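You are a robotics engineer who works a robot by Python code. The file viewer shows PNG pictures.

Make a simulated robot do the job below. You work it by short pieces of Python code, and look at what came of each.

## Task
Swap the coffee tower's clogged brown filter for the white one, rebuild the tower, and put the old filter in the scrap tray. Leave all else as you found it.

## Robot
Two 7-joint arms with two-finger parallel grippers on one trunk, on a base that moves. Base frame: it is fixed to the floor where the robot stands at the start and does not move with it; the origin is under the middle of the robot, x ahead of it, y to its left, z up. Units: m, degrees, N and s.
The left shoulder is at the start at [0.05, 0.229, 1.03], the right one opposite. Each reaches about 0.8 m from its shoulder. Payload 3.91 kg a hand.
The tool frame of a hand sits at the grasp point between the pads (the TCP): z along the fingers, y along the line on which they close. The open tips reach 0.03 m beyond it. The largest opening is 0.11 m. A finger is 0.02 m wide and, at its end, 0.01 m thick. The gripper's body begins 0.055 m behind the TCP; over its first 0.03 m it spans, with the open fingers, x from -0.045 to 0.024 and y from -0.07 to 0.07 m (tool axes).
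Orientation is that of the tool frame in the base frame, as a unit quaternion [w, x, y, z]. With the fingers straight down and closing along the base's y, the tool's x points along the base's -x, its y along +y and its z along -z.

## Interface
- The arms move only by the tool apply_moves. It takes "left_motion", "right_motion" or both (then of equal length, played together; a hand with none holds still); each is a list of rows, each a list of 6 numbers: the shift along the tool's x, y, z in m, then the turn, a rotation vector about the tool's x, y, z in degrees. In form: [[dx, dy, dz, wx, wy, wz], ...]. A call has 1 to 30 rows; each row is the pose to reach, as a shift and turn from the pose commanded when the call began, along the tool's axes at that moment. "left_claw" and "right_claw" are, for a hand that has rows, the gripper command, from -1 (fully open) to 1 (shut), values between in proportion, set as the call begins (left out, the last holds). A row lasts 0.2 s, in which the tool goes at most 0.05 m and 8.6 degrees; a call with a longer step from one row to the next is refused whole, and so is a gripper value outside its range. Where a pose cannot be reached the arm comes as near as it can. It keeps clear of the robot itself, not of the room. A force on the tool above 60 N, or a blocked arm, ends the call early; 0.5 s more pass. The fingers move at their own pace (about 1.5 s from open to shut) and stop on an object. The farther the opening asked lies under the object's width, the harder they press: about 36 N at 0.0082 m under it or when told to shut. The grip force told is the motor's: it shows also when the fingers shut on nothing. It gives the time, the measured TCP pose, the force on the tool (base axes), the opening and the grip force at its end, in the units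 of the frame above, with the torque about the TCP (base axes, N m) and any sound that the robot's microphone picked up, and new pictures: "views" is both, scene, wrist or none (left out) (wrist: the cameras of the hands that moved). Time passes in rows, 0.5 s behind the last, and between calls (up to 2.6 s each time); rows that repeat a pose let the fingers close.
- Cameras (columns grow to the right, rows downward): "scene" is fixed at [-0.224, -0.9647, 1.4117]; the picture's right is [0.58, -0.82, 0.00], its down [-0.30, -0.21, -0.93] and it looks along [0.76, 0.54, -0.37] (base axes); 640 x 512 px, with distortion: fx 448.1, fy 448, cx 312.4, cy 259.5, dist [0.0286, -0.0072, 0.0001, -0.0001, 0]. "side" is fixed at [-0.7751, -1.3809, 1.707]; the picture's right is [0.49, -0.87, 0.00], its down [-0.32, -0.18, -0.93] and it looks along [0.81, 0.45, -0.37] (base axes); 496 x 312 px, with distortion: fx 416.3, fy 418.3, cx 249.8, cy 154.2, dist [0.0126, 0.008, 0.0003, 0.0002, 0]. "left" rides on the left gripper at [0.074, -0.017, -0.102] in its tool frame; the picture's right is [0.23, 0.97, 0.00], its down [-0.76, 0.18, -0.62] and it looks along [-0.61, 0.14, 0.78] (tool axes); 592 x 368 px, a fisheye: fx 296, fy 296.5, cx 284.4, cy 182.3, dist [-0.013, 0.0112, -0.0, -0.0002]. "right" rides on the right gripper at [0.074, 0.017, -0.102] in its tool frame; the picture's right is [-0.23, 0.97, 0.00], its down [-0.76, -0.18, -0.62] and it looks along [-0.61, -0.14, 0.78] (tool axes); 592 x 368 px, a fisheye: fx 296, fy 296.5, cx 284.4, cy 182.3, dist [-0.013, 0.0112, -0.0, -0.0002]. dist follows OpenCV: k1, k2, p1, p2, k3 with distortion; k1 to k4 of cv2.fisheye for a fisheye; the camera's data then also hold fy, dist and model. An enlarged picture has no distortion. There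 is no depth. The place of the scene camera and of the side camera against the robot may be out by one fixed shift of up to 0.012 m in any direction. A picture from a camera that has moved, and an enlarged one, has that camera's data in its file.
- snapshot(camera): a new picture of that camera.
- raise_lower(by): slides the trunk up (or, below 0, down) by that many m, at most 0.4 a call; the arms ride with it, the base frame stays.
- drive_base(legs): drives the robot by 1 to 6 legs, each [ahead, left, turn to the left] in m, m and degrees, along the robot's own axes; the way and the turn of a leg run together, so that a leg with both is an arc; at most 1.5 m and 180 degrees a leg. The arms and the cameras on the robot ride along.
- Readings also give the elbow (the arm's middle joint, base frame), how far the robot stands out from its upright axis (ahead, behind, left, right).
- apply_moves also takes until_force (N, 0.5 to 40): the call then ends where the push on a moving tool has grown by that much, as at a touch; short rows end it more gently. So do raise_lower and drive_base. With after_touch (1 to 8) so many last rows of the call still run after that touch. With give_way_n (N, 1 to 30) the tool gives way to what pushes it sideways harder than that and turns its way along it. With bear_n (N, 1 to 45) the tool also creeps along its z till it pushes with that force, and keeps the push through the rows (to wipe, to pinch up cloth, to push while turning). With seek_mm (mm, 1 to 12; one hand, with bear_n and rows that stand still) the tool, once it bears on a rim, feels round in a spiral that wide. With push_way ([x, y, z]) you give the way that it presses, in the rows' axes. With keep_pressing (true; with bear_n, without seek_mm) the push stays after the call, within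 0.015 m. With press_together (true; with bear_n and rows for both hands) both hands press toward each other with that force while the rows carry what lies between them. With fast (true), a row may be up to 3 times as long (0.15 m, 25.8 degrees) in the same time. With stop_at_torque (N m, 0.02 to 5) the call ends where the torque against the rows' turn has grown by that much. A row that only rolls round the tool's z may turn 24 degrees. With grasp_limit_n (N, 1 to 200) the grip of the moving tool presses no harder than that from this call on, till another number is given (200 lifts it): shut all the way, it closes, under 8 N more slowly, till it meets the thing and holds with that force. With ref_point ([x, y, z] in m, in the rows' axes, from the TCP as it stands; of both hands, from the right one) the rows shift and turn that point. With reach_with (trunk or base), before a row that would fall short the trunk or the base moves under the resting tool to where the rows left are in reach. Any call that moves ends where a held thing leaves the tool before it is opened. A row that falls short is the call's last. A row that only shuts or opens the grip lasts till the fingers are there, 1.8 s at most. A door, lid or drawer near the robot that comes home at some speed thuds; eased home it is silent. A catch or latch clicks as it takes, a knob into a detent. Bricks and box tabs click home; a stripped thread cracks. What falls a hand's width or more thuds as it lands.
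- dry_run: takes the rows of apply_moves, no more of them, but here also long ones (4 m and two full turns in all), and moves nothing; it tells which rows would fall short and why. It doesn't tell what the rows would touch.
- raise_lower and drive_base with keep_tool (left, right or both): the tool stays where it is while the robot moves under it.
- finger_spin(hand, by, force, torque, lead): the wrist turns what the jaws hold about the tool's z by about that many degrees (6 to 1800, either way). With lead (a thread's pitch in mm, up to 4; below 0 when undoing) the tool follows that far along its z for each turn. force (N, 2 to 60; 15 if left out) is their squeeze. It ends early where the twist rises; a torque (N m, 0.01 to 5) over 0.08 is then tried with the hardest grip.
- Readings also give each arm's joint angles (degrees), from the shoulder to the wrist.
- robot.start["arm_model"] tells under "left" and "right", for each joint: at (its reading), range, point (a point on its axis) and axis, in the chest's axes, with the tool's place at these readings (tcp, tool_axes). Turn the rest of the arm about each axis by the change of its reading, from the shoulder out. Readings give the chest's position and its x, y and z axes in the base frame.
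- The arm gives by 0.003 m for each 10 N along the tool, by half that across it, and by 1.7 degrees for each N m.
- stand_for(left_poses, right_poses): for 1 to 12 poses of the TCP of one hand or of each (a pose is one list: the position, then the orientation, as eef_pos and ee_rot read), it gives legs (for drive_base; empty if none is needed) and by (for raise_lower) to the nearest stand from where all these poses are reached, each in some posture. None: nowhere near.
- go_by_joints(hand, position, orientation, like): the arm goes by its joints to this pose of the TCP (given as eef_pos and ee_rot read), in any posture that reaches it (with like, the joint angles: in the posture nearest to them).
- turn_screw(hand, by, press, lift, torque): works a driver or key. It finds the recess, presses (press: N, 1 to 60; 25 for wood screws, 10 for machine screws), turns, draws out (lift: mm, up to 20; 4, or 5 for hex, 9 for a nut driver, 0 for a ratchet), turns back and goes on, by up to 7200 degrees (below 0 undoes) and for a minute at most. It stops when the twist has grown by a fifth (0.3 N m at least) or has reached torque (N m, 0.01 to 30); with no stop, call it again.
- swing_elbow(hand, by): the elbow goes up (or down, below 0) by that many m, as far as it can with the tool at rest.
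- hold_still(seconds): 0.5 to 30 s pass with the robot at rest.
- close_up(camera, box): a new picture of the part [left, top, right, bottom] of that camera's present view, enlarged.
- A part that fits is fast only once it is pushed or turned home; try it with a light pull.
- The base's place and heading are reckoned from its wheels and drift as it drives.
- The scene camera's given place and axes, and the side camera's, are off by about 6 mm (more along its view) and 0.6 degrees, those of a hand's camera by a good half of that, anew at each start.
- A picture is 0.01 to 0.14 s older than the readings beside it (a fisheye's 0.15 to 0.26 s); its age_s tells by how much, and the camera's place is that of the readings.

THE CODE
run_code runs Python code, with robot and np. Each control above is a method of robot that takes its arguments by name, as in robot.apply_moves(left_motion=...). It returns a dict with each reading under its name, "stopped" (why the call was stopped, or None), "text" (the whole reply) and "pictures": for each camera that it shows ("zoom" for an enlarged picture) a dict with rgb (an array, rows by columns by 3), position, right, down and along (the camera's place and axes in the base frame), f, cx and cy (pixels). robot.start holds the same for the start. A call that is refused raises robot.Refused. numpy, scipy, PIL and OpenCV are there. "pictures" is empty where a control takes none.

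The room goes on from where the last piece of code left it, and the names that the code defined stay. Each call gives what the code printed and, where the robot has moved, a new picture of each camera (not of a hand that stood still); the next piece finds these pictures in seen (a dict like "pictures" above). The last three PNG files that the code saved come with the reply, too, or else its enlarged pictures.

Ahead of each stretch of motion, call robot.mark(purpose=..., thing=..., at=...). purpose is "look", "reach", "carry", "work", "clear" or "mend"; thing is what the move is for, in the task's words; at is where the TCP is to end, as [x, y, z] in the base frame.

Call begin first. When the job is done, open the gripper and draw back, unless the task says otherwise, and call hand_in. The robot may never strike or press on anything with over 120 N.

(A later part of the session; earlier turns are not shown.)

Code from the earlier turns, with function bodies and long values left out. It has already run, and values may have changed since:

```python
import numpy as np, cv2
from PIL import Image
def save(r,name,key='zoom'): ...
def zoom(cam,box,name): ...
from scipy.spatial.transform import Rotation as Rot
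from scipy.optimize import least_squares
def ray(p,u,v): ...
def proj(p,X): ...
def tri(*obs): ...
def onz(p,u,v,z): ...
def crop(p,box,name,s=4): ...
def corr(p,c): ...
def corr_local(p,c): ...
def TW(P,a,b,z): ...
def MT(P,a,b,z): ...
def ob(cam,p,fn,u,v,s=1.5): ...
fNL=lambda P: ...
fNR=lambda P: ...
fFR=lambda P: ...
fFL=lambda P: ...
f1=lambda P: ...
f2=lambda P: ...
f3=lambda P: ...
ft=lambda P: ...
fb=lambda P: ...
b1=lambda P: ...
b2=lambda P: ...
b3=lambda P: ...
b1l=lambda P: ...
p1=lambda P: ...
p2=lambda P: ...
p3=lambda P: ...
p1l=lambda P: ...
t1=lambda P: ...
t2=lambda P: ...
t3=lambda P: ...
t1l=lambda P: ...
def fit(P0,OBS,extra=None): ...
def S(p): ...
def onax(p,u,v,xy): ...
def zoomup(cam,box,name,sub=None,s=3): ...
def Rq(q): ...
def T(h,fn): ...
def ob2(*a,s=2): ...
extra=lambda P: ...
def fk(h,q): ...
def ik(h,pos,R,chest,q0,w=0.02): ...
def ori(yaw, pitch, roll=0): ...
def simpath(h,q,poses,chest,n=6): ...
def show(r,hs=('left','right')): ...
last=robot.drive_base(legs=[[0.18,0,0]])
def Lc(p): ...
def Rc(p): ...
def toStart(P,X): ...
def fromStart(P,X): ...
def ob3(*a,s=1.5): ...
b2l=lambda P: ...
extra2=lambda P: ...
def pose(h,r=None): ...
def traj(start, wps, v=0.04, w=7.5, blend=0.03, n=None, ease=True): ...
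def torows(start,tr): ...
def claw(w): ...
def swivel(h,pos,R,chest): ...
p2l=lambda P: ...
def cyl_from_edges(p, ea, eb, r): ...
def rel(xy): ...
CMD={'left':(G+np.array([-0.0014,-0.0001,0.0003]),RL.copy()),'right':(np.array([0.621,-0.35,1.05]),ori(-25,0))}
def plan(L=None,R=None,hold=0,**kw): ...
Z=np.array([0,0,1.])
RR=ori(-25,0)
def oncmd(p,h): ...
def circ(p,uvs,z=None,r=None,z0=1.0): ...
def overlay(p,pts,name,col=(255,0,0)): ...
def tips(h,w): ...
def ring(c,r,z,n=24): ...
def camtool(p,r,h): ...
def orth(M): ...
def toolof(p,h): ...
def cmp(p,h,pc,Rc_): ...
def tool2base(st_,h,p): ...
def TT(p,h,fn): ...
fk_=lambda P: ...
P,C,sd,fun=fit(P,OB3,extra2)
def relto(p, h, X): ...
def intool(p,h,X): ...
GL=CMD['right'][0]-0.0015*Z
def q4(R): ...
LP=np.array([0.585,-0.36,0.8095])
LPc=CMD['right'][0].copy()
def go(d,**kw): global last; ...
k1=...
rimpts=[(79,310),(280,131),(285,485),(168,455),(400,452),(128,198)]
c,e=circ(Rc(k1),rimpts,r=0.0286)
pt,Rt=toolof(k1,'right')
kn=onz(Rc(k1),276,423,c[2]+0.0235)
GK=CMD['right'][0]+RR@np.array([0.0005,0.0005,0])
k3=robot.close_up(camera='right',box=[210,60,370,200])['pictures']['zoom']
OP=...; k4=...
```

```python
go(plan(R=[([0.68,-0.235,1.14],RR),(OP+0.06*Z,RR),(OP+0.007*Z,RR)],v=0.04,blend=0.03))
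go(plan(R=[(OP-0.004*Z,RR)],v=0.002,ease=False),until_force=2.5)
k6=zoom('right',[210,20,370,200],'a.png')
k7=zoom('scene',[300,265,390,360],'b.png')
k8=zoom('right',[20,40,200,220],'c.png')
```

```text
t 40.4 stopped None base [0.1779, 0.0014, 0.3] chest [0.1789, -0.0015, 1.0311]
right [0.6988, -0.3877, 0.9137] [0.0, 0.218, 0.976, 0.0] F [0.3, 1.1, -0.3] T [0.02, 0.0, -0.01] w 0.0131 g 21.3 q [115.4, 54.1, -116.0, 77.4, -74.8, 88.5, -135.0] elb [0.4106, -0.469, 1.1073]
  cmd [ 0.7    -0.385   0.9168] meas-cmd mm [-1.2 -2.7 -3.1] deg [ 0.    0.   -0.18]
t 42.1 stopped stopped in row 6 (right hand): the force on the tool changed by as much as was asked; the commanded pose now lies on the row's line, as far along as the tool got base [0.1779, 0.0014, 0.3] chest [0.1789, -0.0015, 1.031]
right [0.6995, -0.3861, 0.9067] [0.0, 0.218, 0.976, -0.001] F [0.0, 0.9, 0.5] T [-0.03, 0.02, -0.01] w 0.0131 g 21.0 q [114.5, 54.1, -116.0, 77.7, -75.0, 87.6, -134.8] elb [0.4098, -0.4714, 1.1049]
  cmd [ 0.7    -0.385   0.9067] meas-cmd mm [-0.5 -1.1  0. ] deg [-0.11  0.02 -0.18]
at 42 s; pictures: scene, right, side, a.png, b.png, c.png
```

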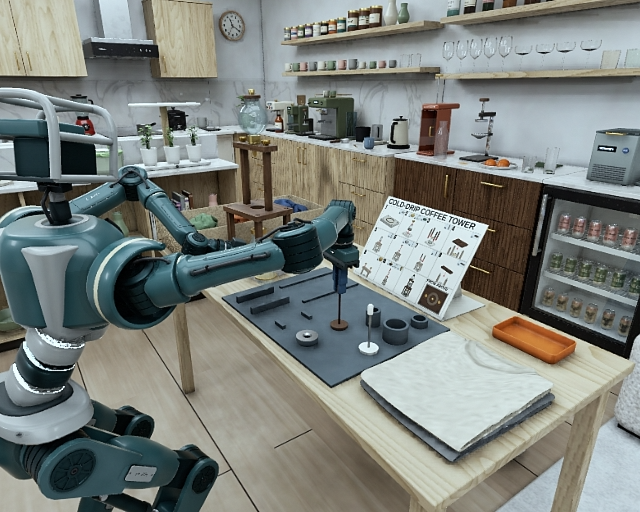

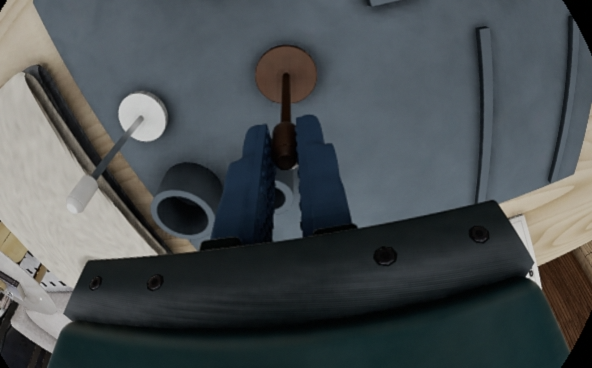

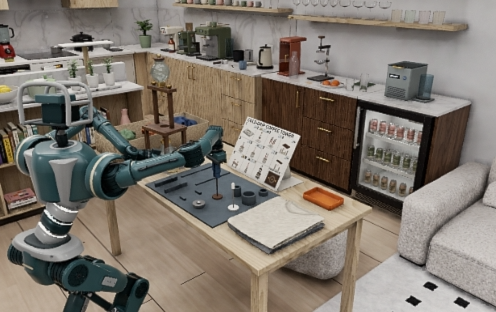

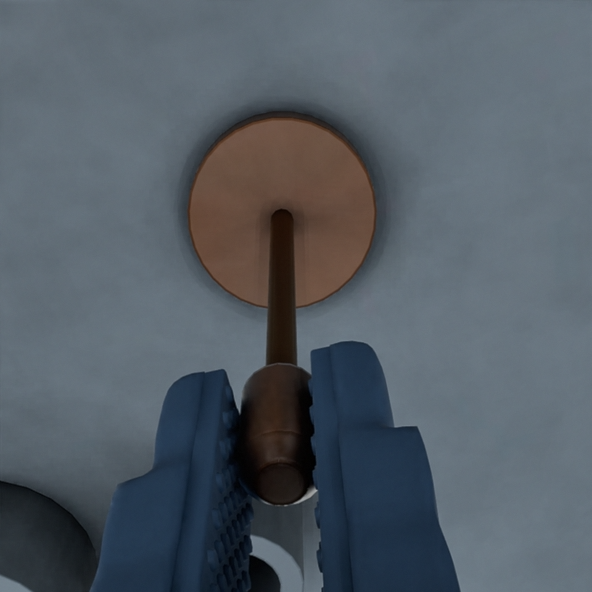

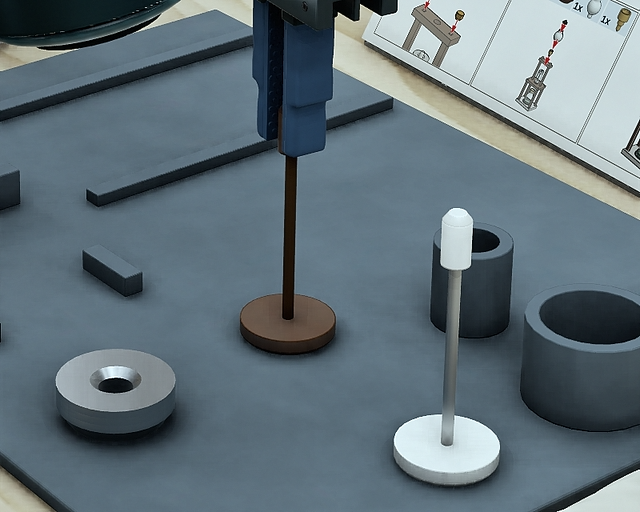

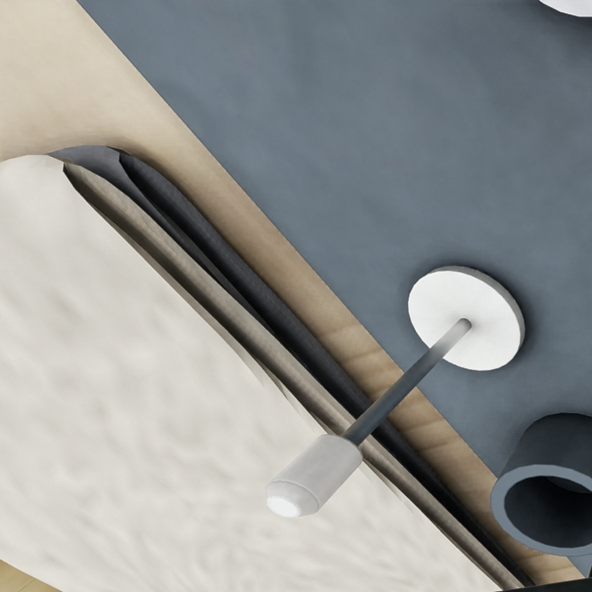

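```python
of=onz(Rc(k6),282,214,0.777);wf=onz(Rc(k8),465,324,0.777);ok_=onz(Rc(k6),281,482,0.900);wk=onz(Rc(k8),284,505,0.900)
print(of,ok_,wf,wk,tri((Rc(k8),284,505),(S(k7),457,211)),tri((Rc(k8),465,324),(S(k7),447,442)),tri((Rc(k6),282,214),(S(k7),288,317)))
OPc=CMD['right'][0].copy()
WP=OPc+(wf-of);WP[2]=OPc[2]+0.0005;print(WP)
robot.mark(purpose='clear',thing="clogged brown filter",at=[float(x) for x in OPc+0.04*Z])
go(plan(R=[(OPc,RR)],hold=1),right_claw=claw(0.036))
if last['right_gripper_width']>0.028:
    robot.mark(purpose='reach',thing="white filter",at=[float(x) for x in WP])
    go(plan(R=[(OPc+0.048*Z,RR),(WP+0.048*Z,RR),(WP,RR)],v=0.03,blend=0.012))
    k9=zoom('right',[210,20,370,200],'a.png')
    k10=zoom('scene',[330,275,410,360],'b.png')
```

```text
[ 0.6984 -0.3835  0.777 ] [ 0.6989 -0.3838  0.9   ] [ 0.6426 -0.5099  0.777 ] [ 0.642  -0.5065  0.9   ] (array([ 0.6427, -0.5088,  0.8995]), [0.001, 0.001]) (array([ 0.6431, -0.5092,  0.7788]), [0.0007, 0.0007]) (array([ 0.6991, -0.3843,  0.778 ]), [0.0014, 0.0014])
[ 0.6442     -0.5114      0.90718506]
t 43.0 stopped None base [0.1779, 0.0014, 0.3] chest [0.179, -0.0015, 1.0311]
right [0.6996, -0.3861, 0.9065] [0.0, 0.218, 0.976, -0.001] F [1.0, 0.2, 0.7] T [0.04, -0.01, -0.02] w 0.0357 g 0.1 q [114.5, 54.1, -116.0, 77.6, -75.0, 87.6, -134.8] elb [0.4098, -0.4714, 1.1049]
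  cmd [ 0.7    -0.385   0.9067] meas-cmd mm [-0.4 -1.1 -0.2] deg [-0.11  0.02 -0.18]
t 45.4 stopped None base [0.1779, 0.0014, 0.3] chest [0.1789, -0.0002, 1.0328]
right [0.6429, -0.5121, 0.9082] [-0.001, 0.218, 0.976, -0.001] F [-0.4, 1.0, 0.7] T [-0.01, 0.0, 0.03] w 0.0357 g 0.0 q [118.1, 69.5, -116.6, 75.7, -80.9, 92.4, -150.6] elb [0.3453, -0.5106, 1.0836]
  cmd [ 0.6442 -0.5114  0.9072] meas-cmd mm [-1.3 -0.7  1. ] deg [-0.09  0.14 -0.18]
at 45 s; pictures: scene, right, side, a.png, b.png
```

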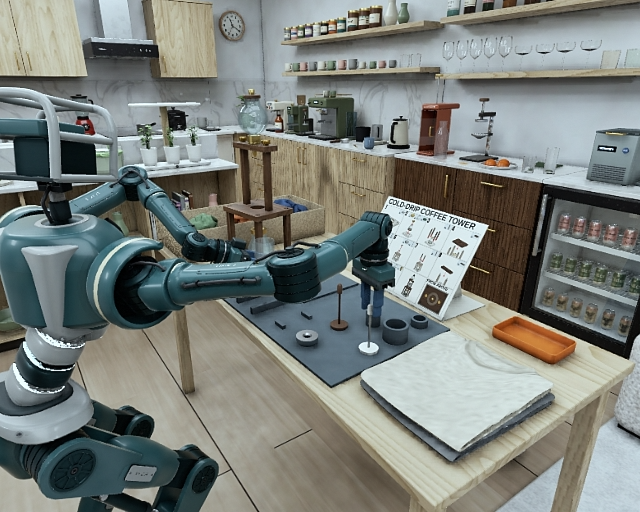

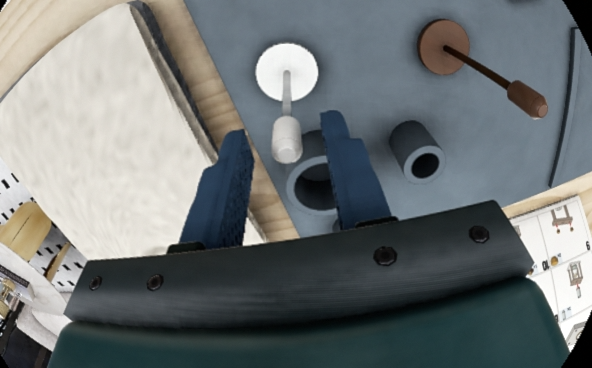

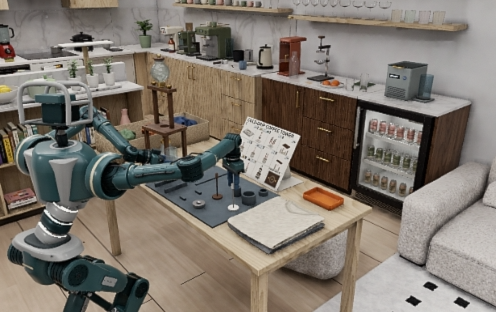

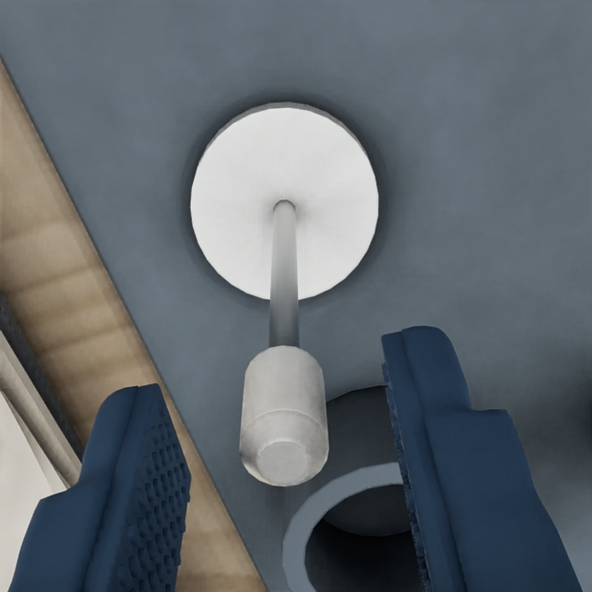

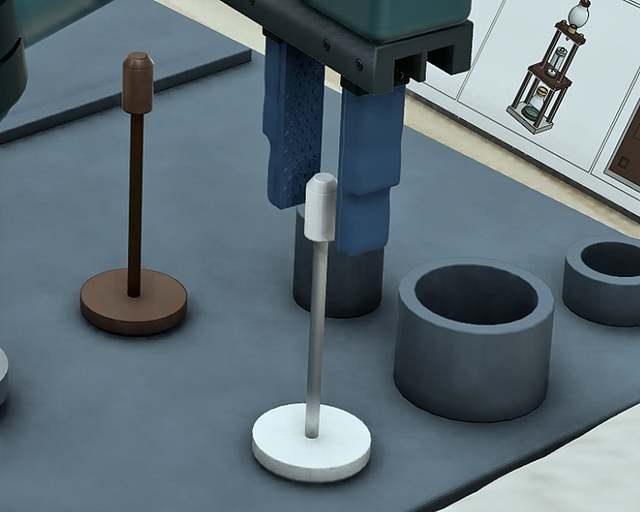

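```python
def rod(p,h,top,foot,Lr=0.1232):
    pt,Rt=toolof(p,h);q=corr_local(p,C[h])
    s=least_squares(lambda x:np.r_[proj(q,pt+Rt@x)[0]-top,proj(q,pt+Rt@(x+[0,0,Lr]))[0]-foot],[0,0,0.009],x_scale=0.001)
    return s.x,s.fun.round(1)
xo,e1=rod(k6,'right',(281,482),(282,214));xw,e2=rod(k9,'right',(284,461),(285,205))
print(xo*1000,e1,xw*1000,e2)
dlt=xw-xo;dlt[2]=np.clip(dlt[2],-0.001,0.001)
WG=CMD['right'][0]+RR@dlt;print(WG)
go(plan(R=[(WG,RR)],hold=5),right_claw=1,grasp_limit_n=22)
k11=zoom('right',[210,20,370,200],'c.png')
if 0.009<last['right_gripper_width']<0.016:
    robot.mark(purpose='carry',thing="white filter",at=[float(x) for x in GK])
    go(plan(R=[(WG+0.06*Z,RR),([0.645,-0.42,1.09],RR),([0.665,-0.24,1.145],RR),(GK+0.119*Z,RR)],v=0.04,blend=0.03))
    k12=zoom('right',[210,20,370,200],'a.png')
    k13=zoom('scene',[235,185,300,260],'b.png')
```

```text
[1.46411968 0.61189443 6.51635869] [-0. -0.  0.  0.] [ 2.34241504  1.36243743 10.61537549] [ 0.5 -0.  -0.9  0. ]
[ 0.64372119 -0.51034859  0.90618506]
t 46.8 stopped None base [0.1779, 0.0014, 0.3] chest [0.1789, -0.0002, 1.0328]
right [0.6436, -0.5093, 0.9075] [-0.001, 0.218, 0.976, -0.001] F [-0.4, -0.5, 0.3] T [0.0, -0.03, -0.03] w 0.0128 g 21.4 q [117.9, 69.6, -116.5, 76.1, -80.9, 92.3, -150.3] elb [0.3453, -0.5106, 1.0836]
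  cmd [ 0.6437 -0.5103  0.9062] meas-cmd mm [-0.1  1.   1.3] deg [-0.09  0.14 -0.18]
t 50.0 stopped None base [0.1779, 0.0014, 0.3] chest [0.1791, -0.0002, 1.0323]
right [0.6694, -0.1464, 1.1374] [-0.002, 0.218, 0.976, -0.002] F [0.3, 0.5, -0.9] T [-0.01, 0.01, 0.02] w 0.0128 g 20.9 q [134.6, 20.5, -111.0, 63.6, -51.4, 105.8, -114.1] elb [0.4447, -0.3195, 1.2339]
  cmd [ 0.6702 -0.1483  1.1355] meas-cmd mm [-0.8  1.9  1.9] deg [-0.17  0.27 -0.18]
at 50 s; pictures: scene, right, side, c.png, a.png, b.png
```

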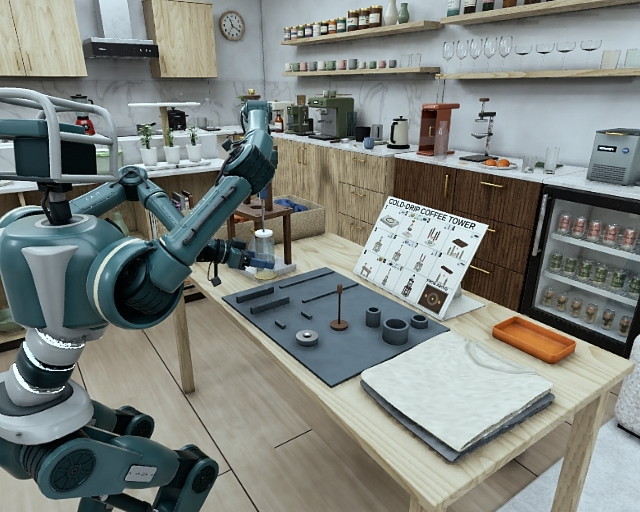

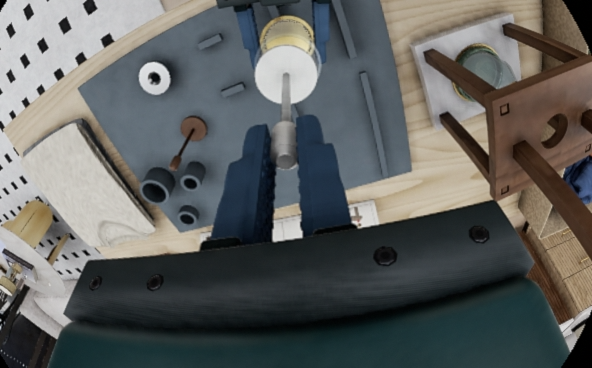

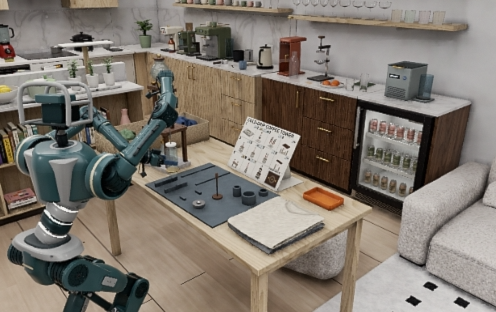

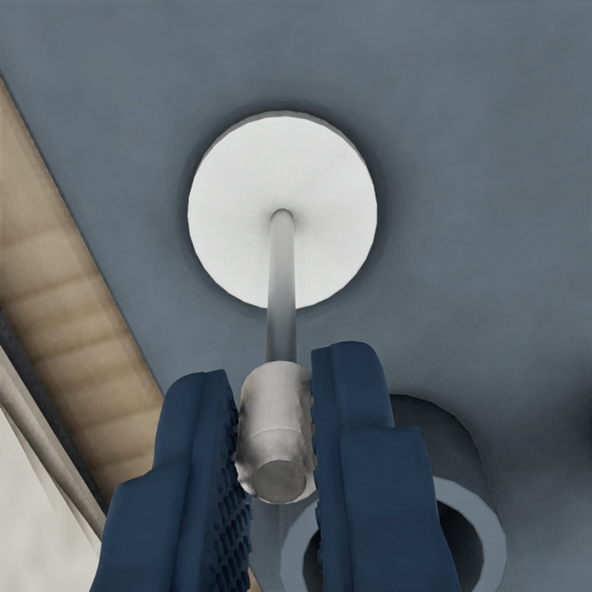

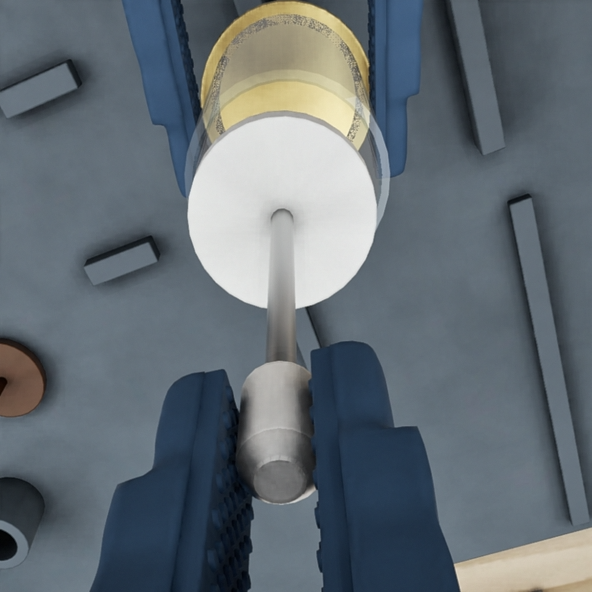

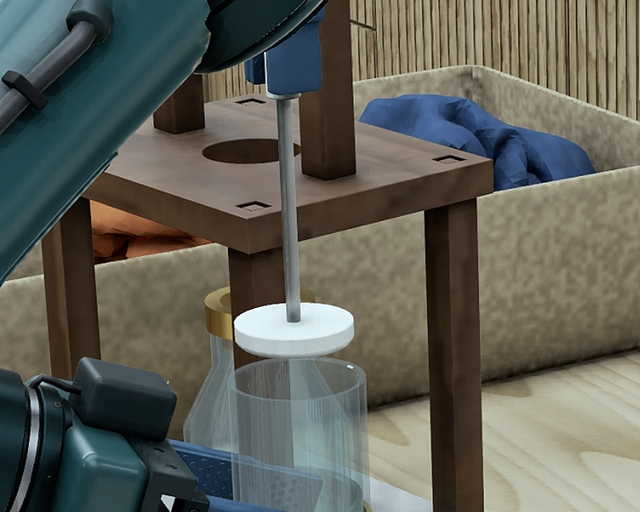

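```python
k14=zoom('right',[245,25,335,115],'a.png')
k15=zoom('scene',[250,222,282,250],'b.png')
```

```text
at 50 s; pictures: a.png, b.png
```

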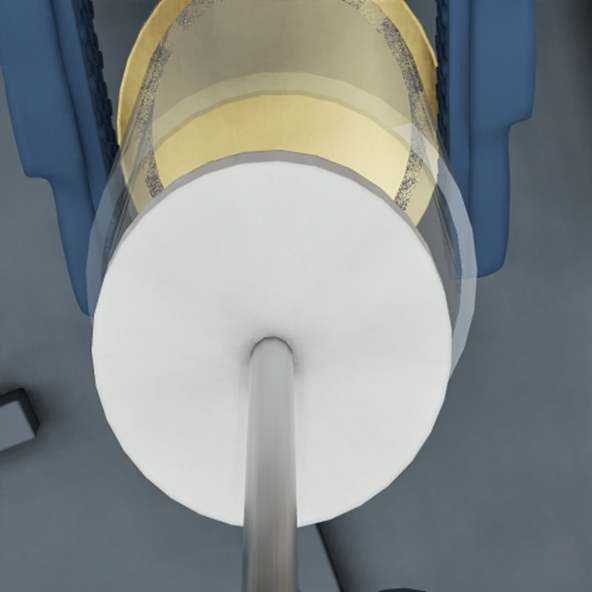

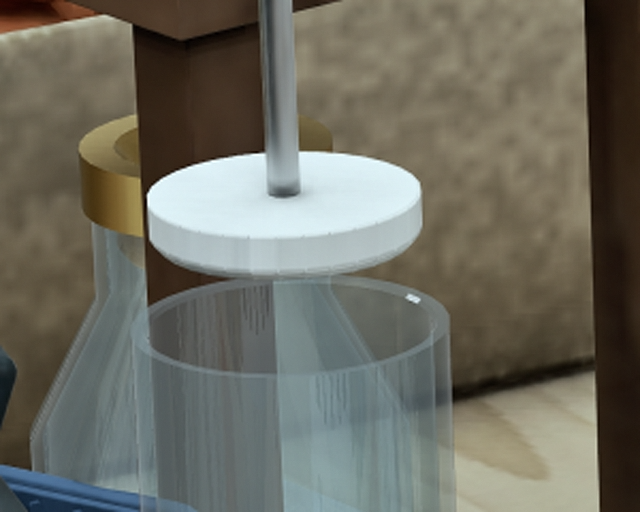

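```python
def circ2(obs,x0):
    def res(x):
        out=[]
        for p,uvs in obs:
            for u,v in uvs:
                o,d=ray(p,u,v);X=o+d*(x[2]-o[2])/d[2];n=X[:2]-x[:2];rr=np.linalg.norm(n);n=n/rr
                dh=d[:2]/np.linalg.norm(d[:2]);k=1/np.sqrt(1+((n@dh)**2)*(1/d[2]**2-1))
                out.append((rr-x[3])*k)
        return np.array(out)
    s=least_squares(res,x0,x_scale=0.001);return s.x.round(4),np.abs(s.fun).max().round(4)
disc=circ2([(Rc(k14),[(92,350),(452,345),(275,161),(230,524),(310,525),(137,467),(412,462),(145,211),(400,210)]),(S(k15),[(147,203),(421,190),(290,152),(285,238)])],[0.67,-0.147,1.005,0.025])
rim=circ2([(Rc(k14),[(87,280),(478,270),(290,71),(451,379),(413,123),(118,168)]),(S(k15),[(134,334),(450,320),(290,277),(290,378)])],[0.67,-0.147,0.984,0.029])
print(disc,rim,(rim[0]-disc[0])*1000)
```

```text
(array([ 0.6719, -0.1453,  1.0078,  0.0249]), np.float64(0.0009)) (array([ 0.6726, -0.1442,  0.9816,  0.0296]), np.float64(0.0022)) [  0.7   1.1 -26.2   4.7]
at 50 s; pictures: none, as the robot has not moved
```

```python
a_=onax(S(k15),284,196,(0.671,-0.147));b_=onax(S(k15),292,327.5,(0.671,-0.147));print(a_,b_)
dp=[(92,350),(452,345),(275,161),(230,524),(310,525),(137,467),(412,462),(145,211),(400,210)];rp=[(87,280),(478,270),(290,71),(451,379),(413,123),(118,168)]
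cd=circ(Rc(k14),dp,z=a_[1]);cr=circ(Rc(k14),rp,z=b_[1]);print(cd,cr,(cr[0]-cd[0])*1000)
o=S(k15)['position'];n=np.array([0.671-o[0],-0.147-o[1]]);n/=np.linalg.norm(n);print('wrist offset along scene right',(cr[0]-cd[0])[:2]@[n[1],-n[0]],'scene',b_[0]-a_[0])
```

```text
(-0.0, 1.0081) (0.0003, 0.983)
(array([ 0.6716, -0.1451,  0.025 ]), 0.0002) (array([ 0.6712, -0.1429,  0.0292]), 0.0001) [-0.4  2.2  4.2]
wrist offset along scene right -0.001894678074196904 scene 0.0003
at 50 s; pictures: none, as the robot has not moved
```

```python
def overlay2(p,sets,name,s=2):
    im=cv2.resize(np.ascontiguousarray(p['rgb']),None,fx=s,fy=s,interpolation=cv2.INTER_CUBIC)
    for pts,col in sets:
        for u,v in proj(p,pts): cv2.circle(im,(int(round((u+.5)*s-.5)),int(round((v+.5)*s-.5))),2,col,-1)
    Image.fromarray(im).save(name)
overlay2(Rc(k14),[(ring(cd[0],0.025,1.0081,48),(255,0,0)),(ring(cr[0],0.0292,0.983,48),(0,255,0)),(ring(cd[0],0.0292,0.983,48),(0,0,255))],'a.png')
overlay2(S(k15),[(ring((0.671,-0.147),0.025,1.0081,48),(255,0,0)),(ring((0.671,-0.147),0.0292,0.983,48),(0,255,0))],'b.png')
print(toolof(k14,'right'),toolof(k4,'right'))
print({k:(v if k!='rgb' else 0) for k,v in k14.items()})
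```

```text
(array([ 0.67206626, -0.14539694,  1.13845181]), array([[-9.05143088e-01,  4.25090032e-01, -3.80191962e-03],
       [ 4.25091460e-01,  9.05150283e-01,  4.64502067e-04],
       [ 3.63876381e-03, -1.19572273e-03, -9.99992665e-01]])) (array([ 0.66996784, -0.14770421,  1.14138936]), array([[-9.05858330e-01,  4.23580314e-01, -6.35363772e-04],
       [ 4.23580664e-01,  9.05858200e-01, -5.84847108e-04],
       [ 3.27819761e-04, -7.98916433e-04, -9.99999627e-01]]))
{'position': array([ 0.6127, -0.0986,  1.2407]), 'right': array([ 0.6204,  0.7843, -0.0019]), 'down': array([ 0.6151, -0.485 ,  0.6217]), 'along': array([ 0.4866, -0.387 , -0.7832]), 'f': 1623.9, 'cx': 261.0, 'cy': 966.9, 'age_s': 0.178, 'rgb': 0}
at 50 s; pictures: a.png, b.png
```

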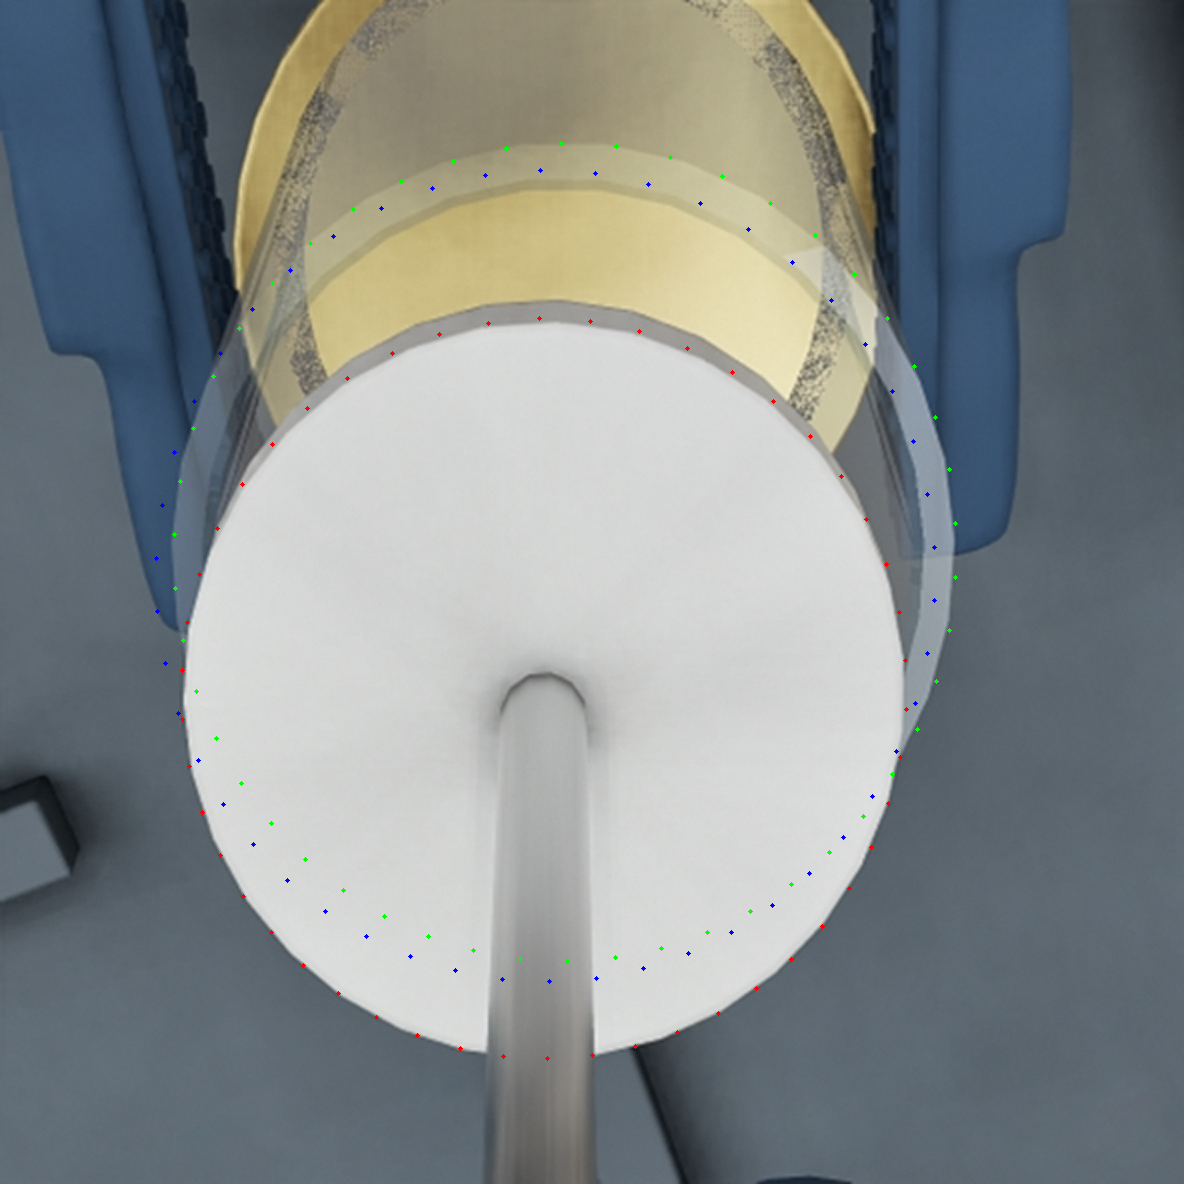

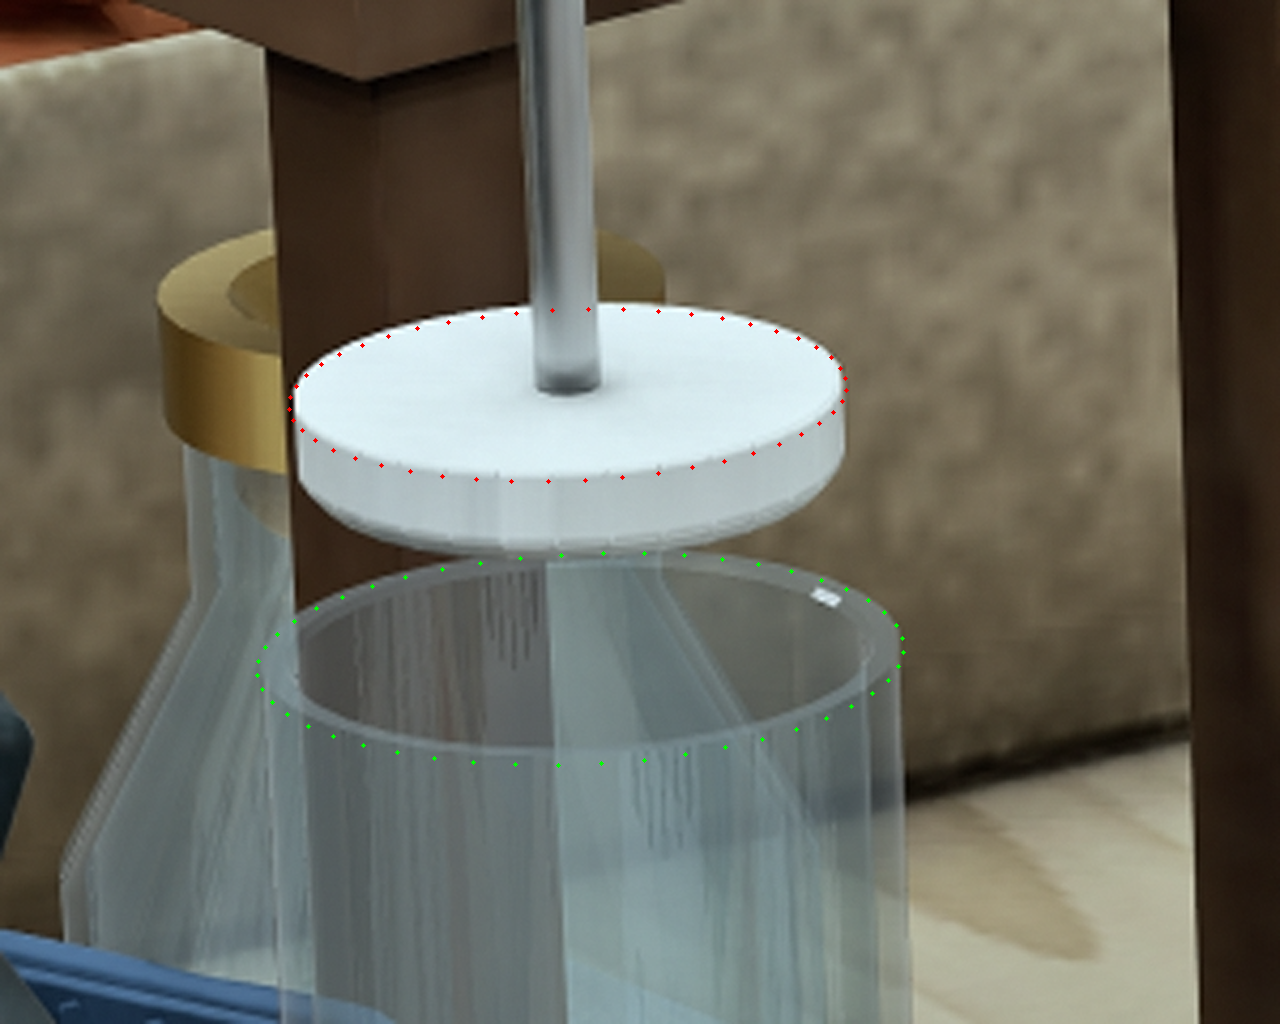

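```python
last=robot.hold_still(seconds=0.5);show(last)
k16=zoom('right',[245,25,335,115],'a.png')
k17=zoom('scene',[250,222,282,250],'b.png')
print(toolof(k16,'right')[0])
```

```text
t 50.5 stopped None base [0.1779, 0.0014, 0.3] chest [0.179, -0.0002, 1.0323]
left [0.6582, -0.1396, 0.9261] [0.55, 0.228, 0.788, -0.159] F [0.3, 0.8, -2.4] T [0.02, 0.02, 0.03] w 0.0569 g 21.4 q [109.7, 2.2, -115.0, 107.4, -158.5, 59.4, -68.8] elb [0.524, 0.2212, 1.1286]
right [0.671, -0.1485, 1.1378] [-0.002, 0.218, 0.976, -0.001] F [0.7, 1.1, -1.3] T [-0.01, -0.01, -0.02] w 0.0128 g 21.1 q [134.6, 20.6, -111.0, 63.7, -51.4, 105.8, -114.1] elb [0.442, -0.3204, 1.2323]
[ 0.67010413 -0.14493782  1.13789252]
at 51 s; pictures: scene, side, a.png, b.png
```

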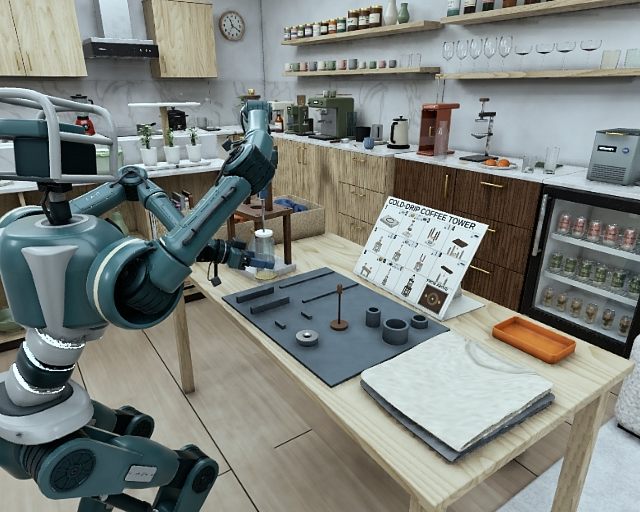

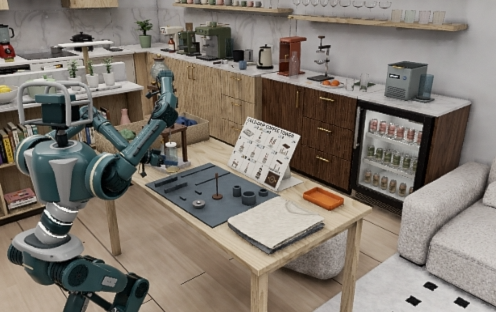

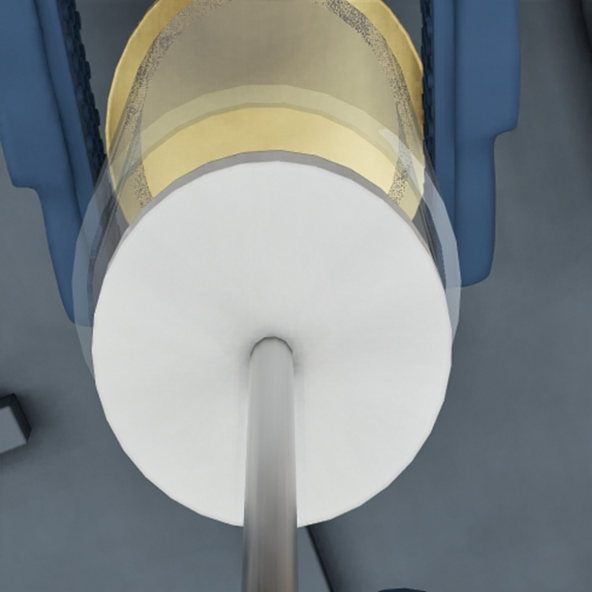

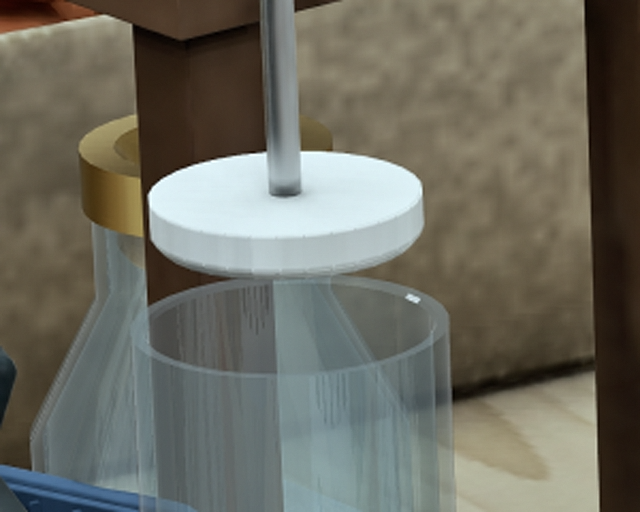

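```python
c0=CMD['right'][0]+np.array([-0.0005,-0.0007,0])
end=np.array([c0[0],c0[1]+0.0004,1.0125])
go(plan(R=[(c0-0.008*Z,RR),(end,RR)],v=0.005,blend=0.002,ease=False),until_force=3)
print('left F',last['left_ft_force'])
k18=zoom('right',[210,20,370,200],'a.png')
k19=zoom('scene',[238,218,298,285],'b.png')
k20=zoom('left',[150,0,420,220],'c.png')
```

```text
t 55.9 stopped None base [0.1779, 0.0014, 0.3] chest [0.1776, -0.0008, 1.0312]
right [0.6714, -0.1493, 1.0148] [-0.002, 0.218, 0.976, 0.0] F [-0.6, 0.0, 1.3] T [0.07, 0.09, -0.01] w 0.0128 g 20.6 q [127.1, 28.3, -114.1, 83.2, -57.5, 90.0, -106.9] elb [0.4585, -0.3596, 1.1965]
  cmd [ 0.6697 -0.1486  1.0125] meas-cmd mm [ 1.7 -0.7  2.3] deg [ 0.05  0.22 -0.18]
left F [0.5, 0.0, -3.6]
at 56 s; pictures: scene, right, side, a.png, b.png, c.png
```

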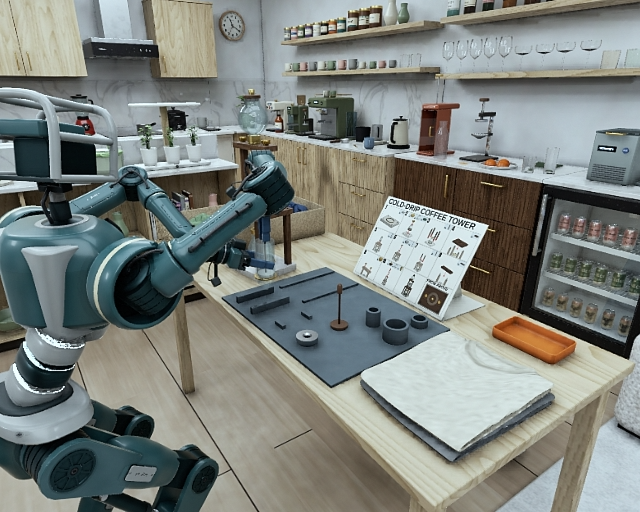

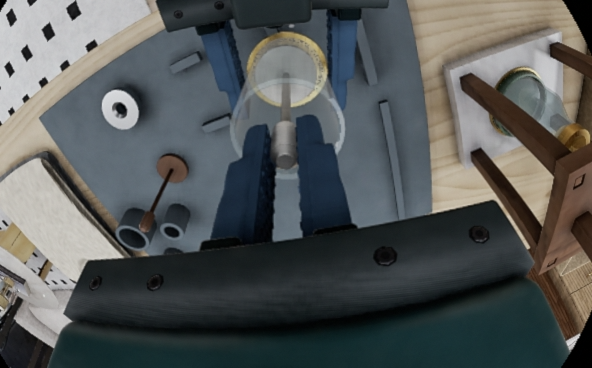

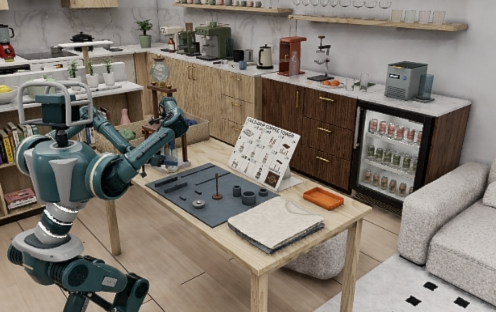

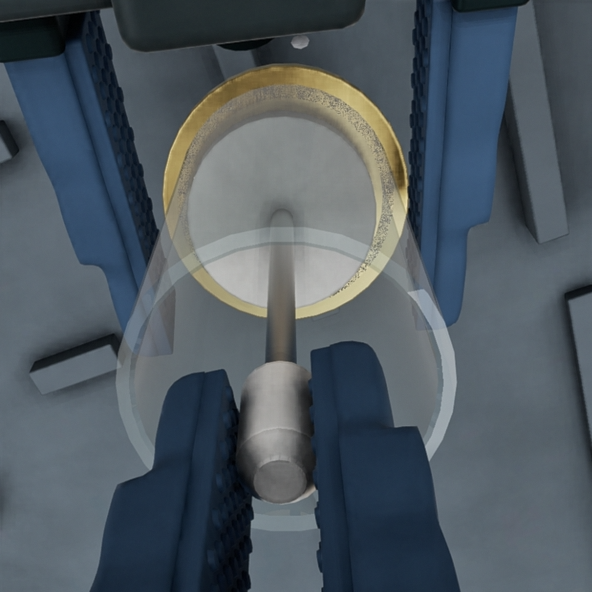

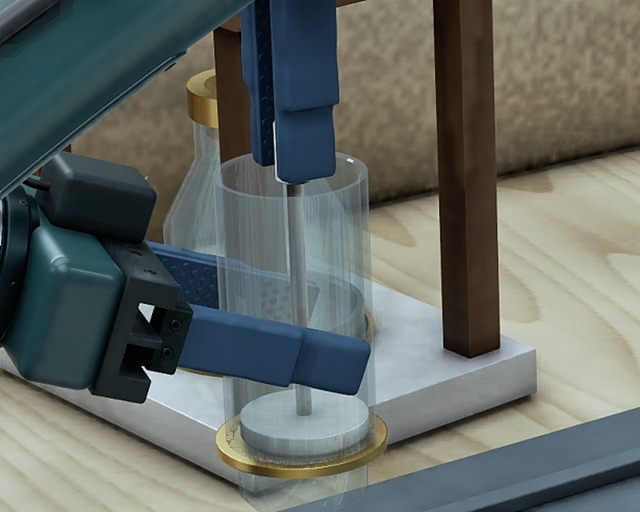

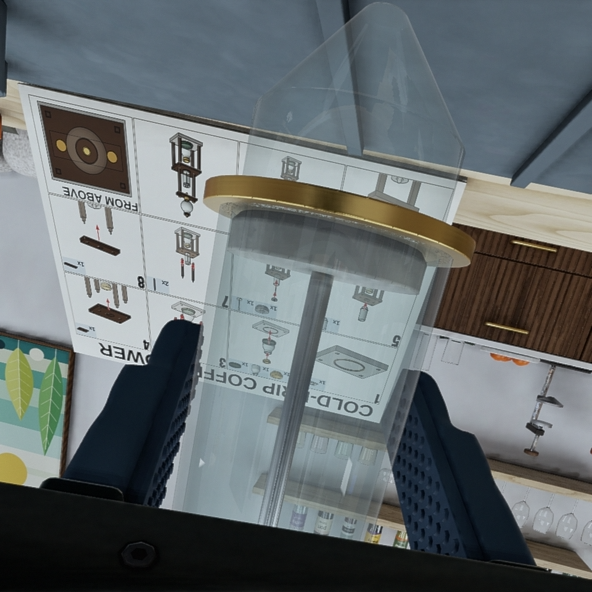

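```python
c1=CMD['right'][0].copy()
robot.mark(purpose='clear',thing="white filter",at=[float(x) for x in c1+0.045*Z])
go(plan(R=[(c1+0.001*Z,RR)],hold=1),right_claw=claw(0.024))
if last['right_gripper_width']>0.019:
    go(plan(R=[(c1+0.036*Z,RR)],v=0.02,ease=False))
    robot.mark(purpose='reach',thing="chamber's lid",at=[float(x) for x in LPc])
    go(plan(R=[([0.655,-0.19,1.062],RR),([0.60,-0.30,1.0],RR),(LPc+0.06*Z,RR),(LPc-0.0005*Z,RR)],v=0.04,blend=0.02,hold=1),right_claw=claw(0.076))
    m1=zoom('right',[190,70,400,235],'a.png')
    m2=zoom('scene',[270,290,340,360],'b.png')
    m3=zoom('left',[150,0,420,220],'c.png')
```

```text
t 56.7 stopped None base [0.1779, 0.0014, 0.3] chest [0.1776, -0.0007, 1.0312]
right [0.6708, -0.1489, 1.014] [-0.002, 0.218, 0.976, -0.001] F [-0.3, -0.2, -0.2] T [0.02, 0.01, -0.03] w 0.024 g 0.1 q [127.1, 28.2, -114.1, 83.0, -57.4, 90.2, -107.0] elb [0.4585, -0.3596, 1.1965]
  cmd [ 0.6697 -0.1486  1.0135] meas-cmd mm [ 1.1 -0.3  0.5] deg [-0.06  0.25 -0.18]
t 57.6 stopped None base [0.1779, 0.0014, 0.3] chest [0.1776, -0.0007, 1.031]
right [0.6711, -0.1483, 1.05] [-0.002, 0.218, 0.976, -0.001] F [0.0, -0.3, 0.5] T [-0.02, 0.01, 0.0] w 0.024 g 0.1 q [130.0, 26.6, -113.7, 78.9, -54.8, 94.0, -108.8] elb [0.4526, -0.3543, 1.2102]
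  cmd [ 0.6697 -0.1486  1.0485] meas-cmd mm [1.4 0.3 1.5] deg [-0.06  0.25 -0.18]
t 60.5 stopped None base [0.1779, 0.0014, 0.3] chest [0.1767, 0.0002, 1.0337]
right [0.5848, -0.3604, 0.8086] [0.0, 0.218, 0.976, 0.002] F [-0.8, 0.3, 0.8] T [0.01, -0.02, -0.02] w 0.0762 g 0.1 q [113.3, 71.5, -123.9, 110.3, -87.1, 76.4, -118.5] elb [0.3381, -0.5174, 1.0687]
  cmd [ 0.585  -0.36    0.8089] meas-cmd mm [-0.2 -0.4 -0.3] deg [ 0.22 -0.05 -0.18]
at 61 s; pictures: scene, right, side, a.png, b.png, c.png
```

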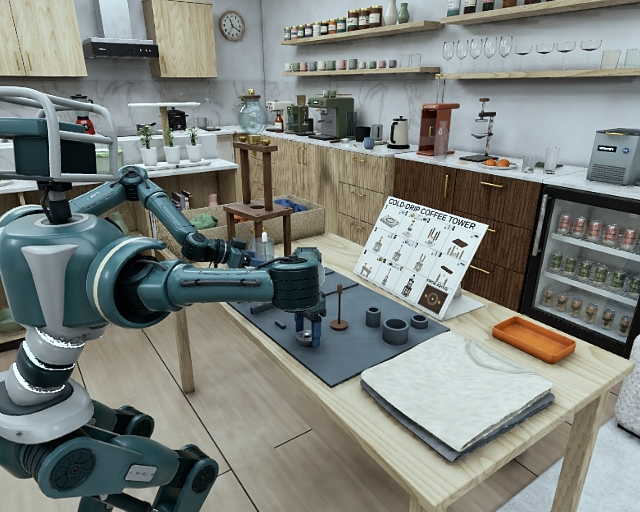

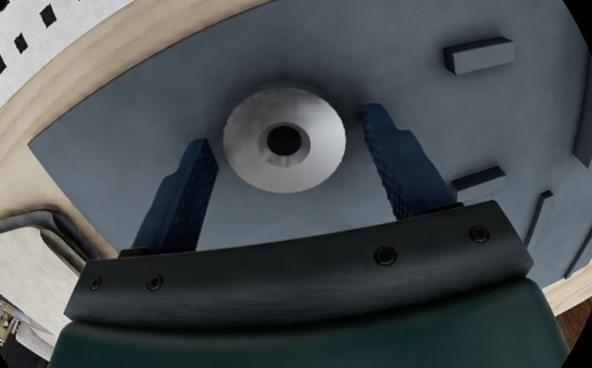

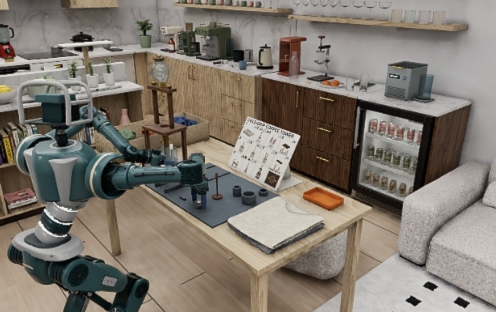

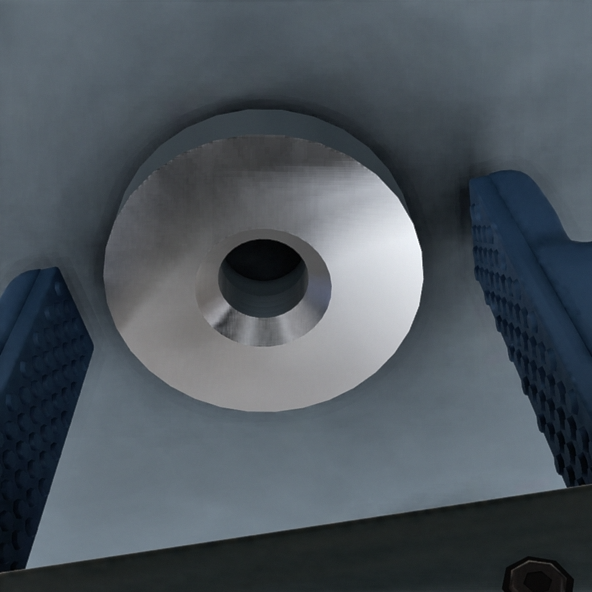

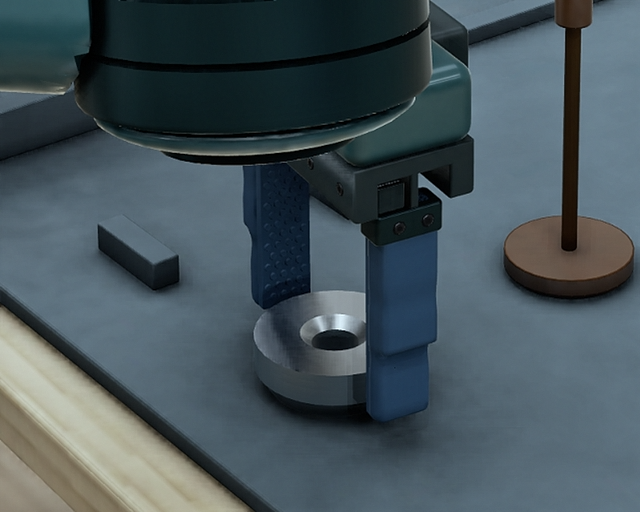

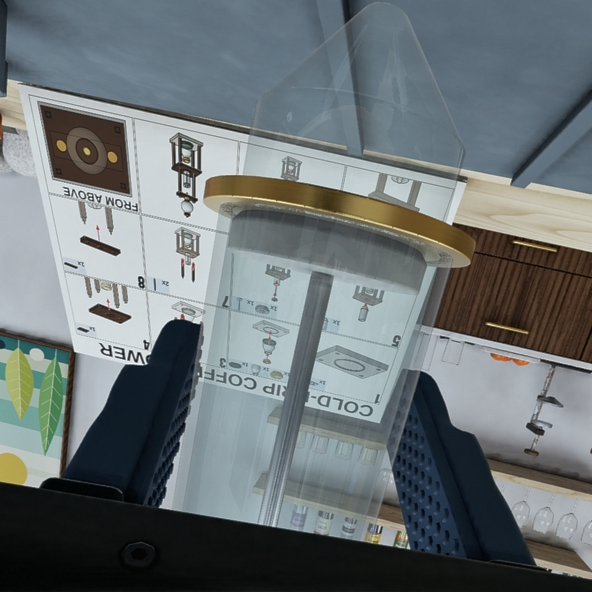

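```python
c2=CMD['right'][0]+RR@np.array([0.0004,-0.0004,0])
go(plan(R=[(c2,RR)],hold=5),right_claw=1,grasp_limit_n=18)
if 0.054<last['right_gripper_width']<0.061:
    robot.mark(purpose='carry',thing="chamber's lid",at=[float(x) for x in GL])
    go(plan(R=[(c2+0.06*Z,RR),([0.605,-0.30,1.02],RR),([0.65,-0.20,1.066],RR),(GL+0.042*Z,RR)],v=0.04,blend=0.02,hold=2))
    m4=zoom('right',[235,20,345,130],'a.png')
    m5=zoom('scene',[246,212,284,246],'b.png')
    m6=zoom('right',[190,70,400,235],'c.png')
```

```text
t 62.9 stopped None base [0.1779, 0.0014, 0.3] chest [0.1767, 0.0001, 1.0337]
right [0.585, -0.3615, 0.8093] [0.0, 0.218, 0.976, 0.002] F [-0.4, 0.5, -0.2] T [-0.01, 0.0, 0.01] w 0.057 g 16.0 q [113.3, 71.6, -123.8, 110.4, -87.1, 76.5, -118.5] elb [0.3358, -0.5197, 1.0696]
  cmd [ 0.5845 -0.3602  0.8089] meas-cmd mm [ 0.5 -1.3  0.4] deg [ 0.22 -0.05 -0.18]
t 66.0 stopped None base [0.1779, 0.0014, 0.3] chest [0.1779, -0.0015, 1.0322]
right [0.669, -0.1509, 1.057] [0.0, 0.218, 0.976, 0.002] F [0.7, -0.9, -0.2] T [0.03, 0.02, -0.03] w 0.057 g 16.2 q [125.5, 28.5, -105.3, 78.6, -60.1, 98.6, -106.5] elb [0.4598, -0.36, 1.188]
  cmd [ 0.6706 -0.149   1.0561] meas-cmd mm [-1.6 -1.9  0.9] deg [ 0.22 -0.05 -0.18]
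at 66 s; pictures: scene, right, side, a.png, b.png, c.png
```

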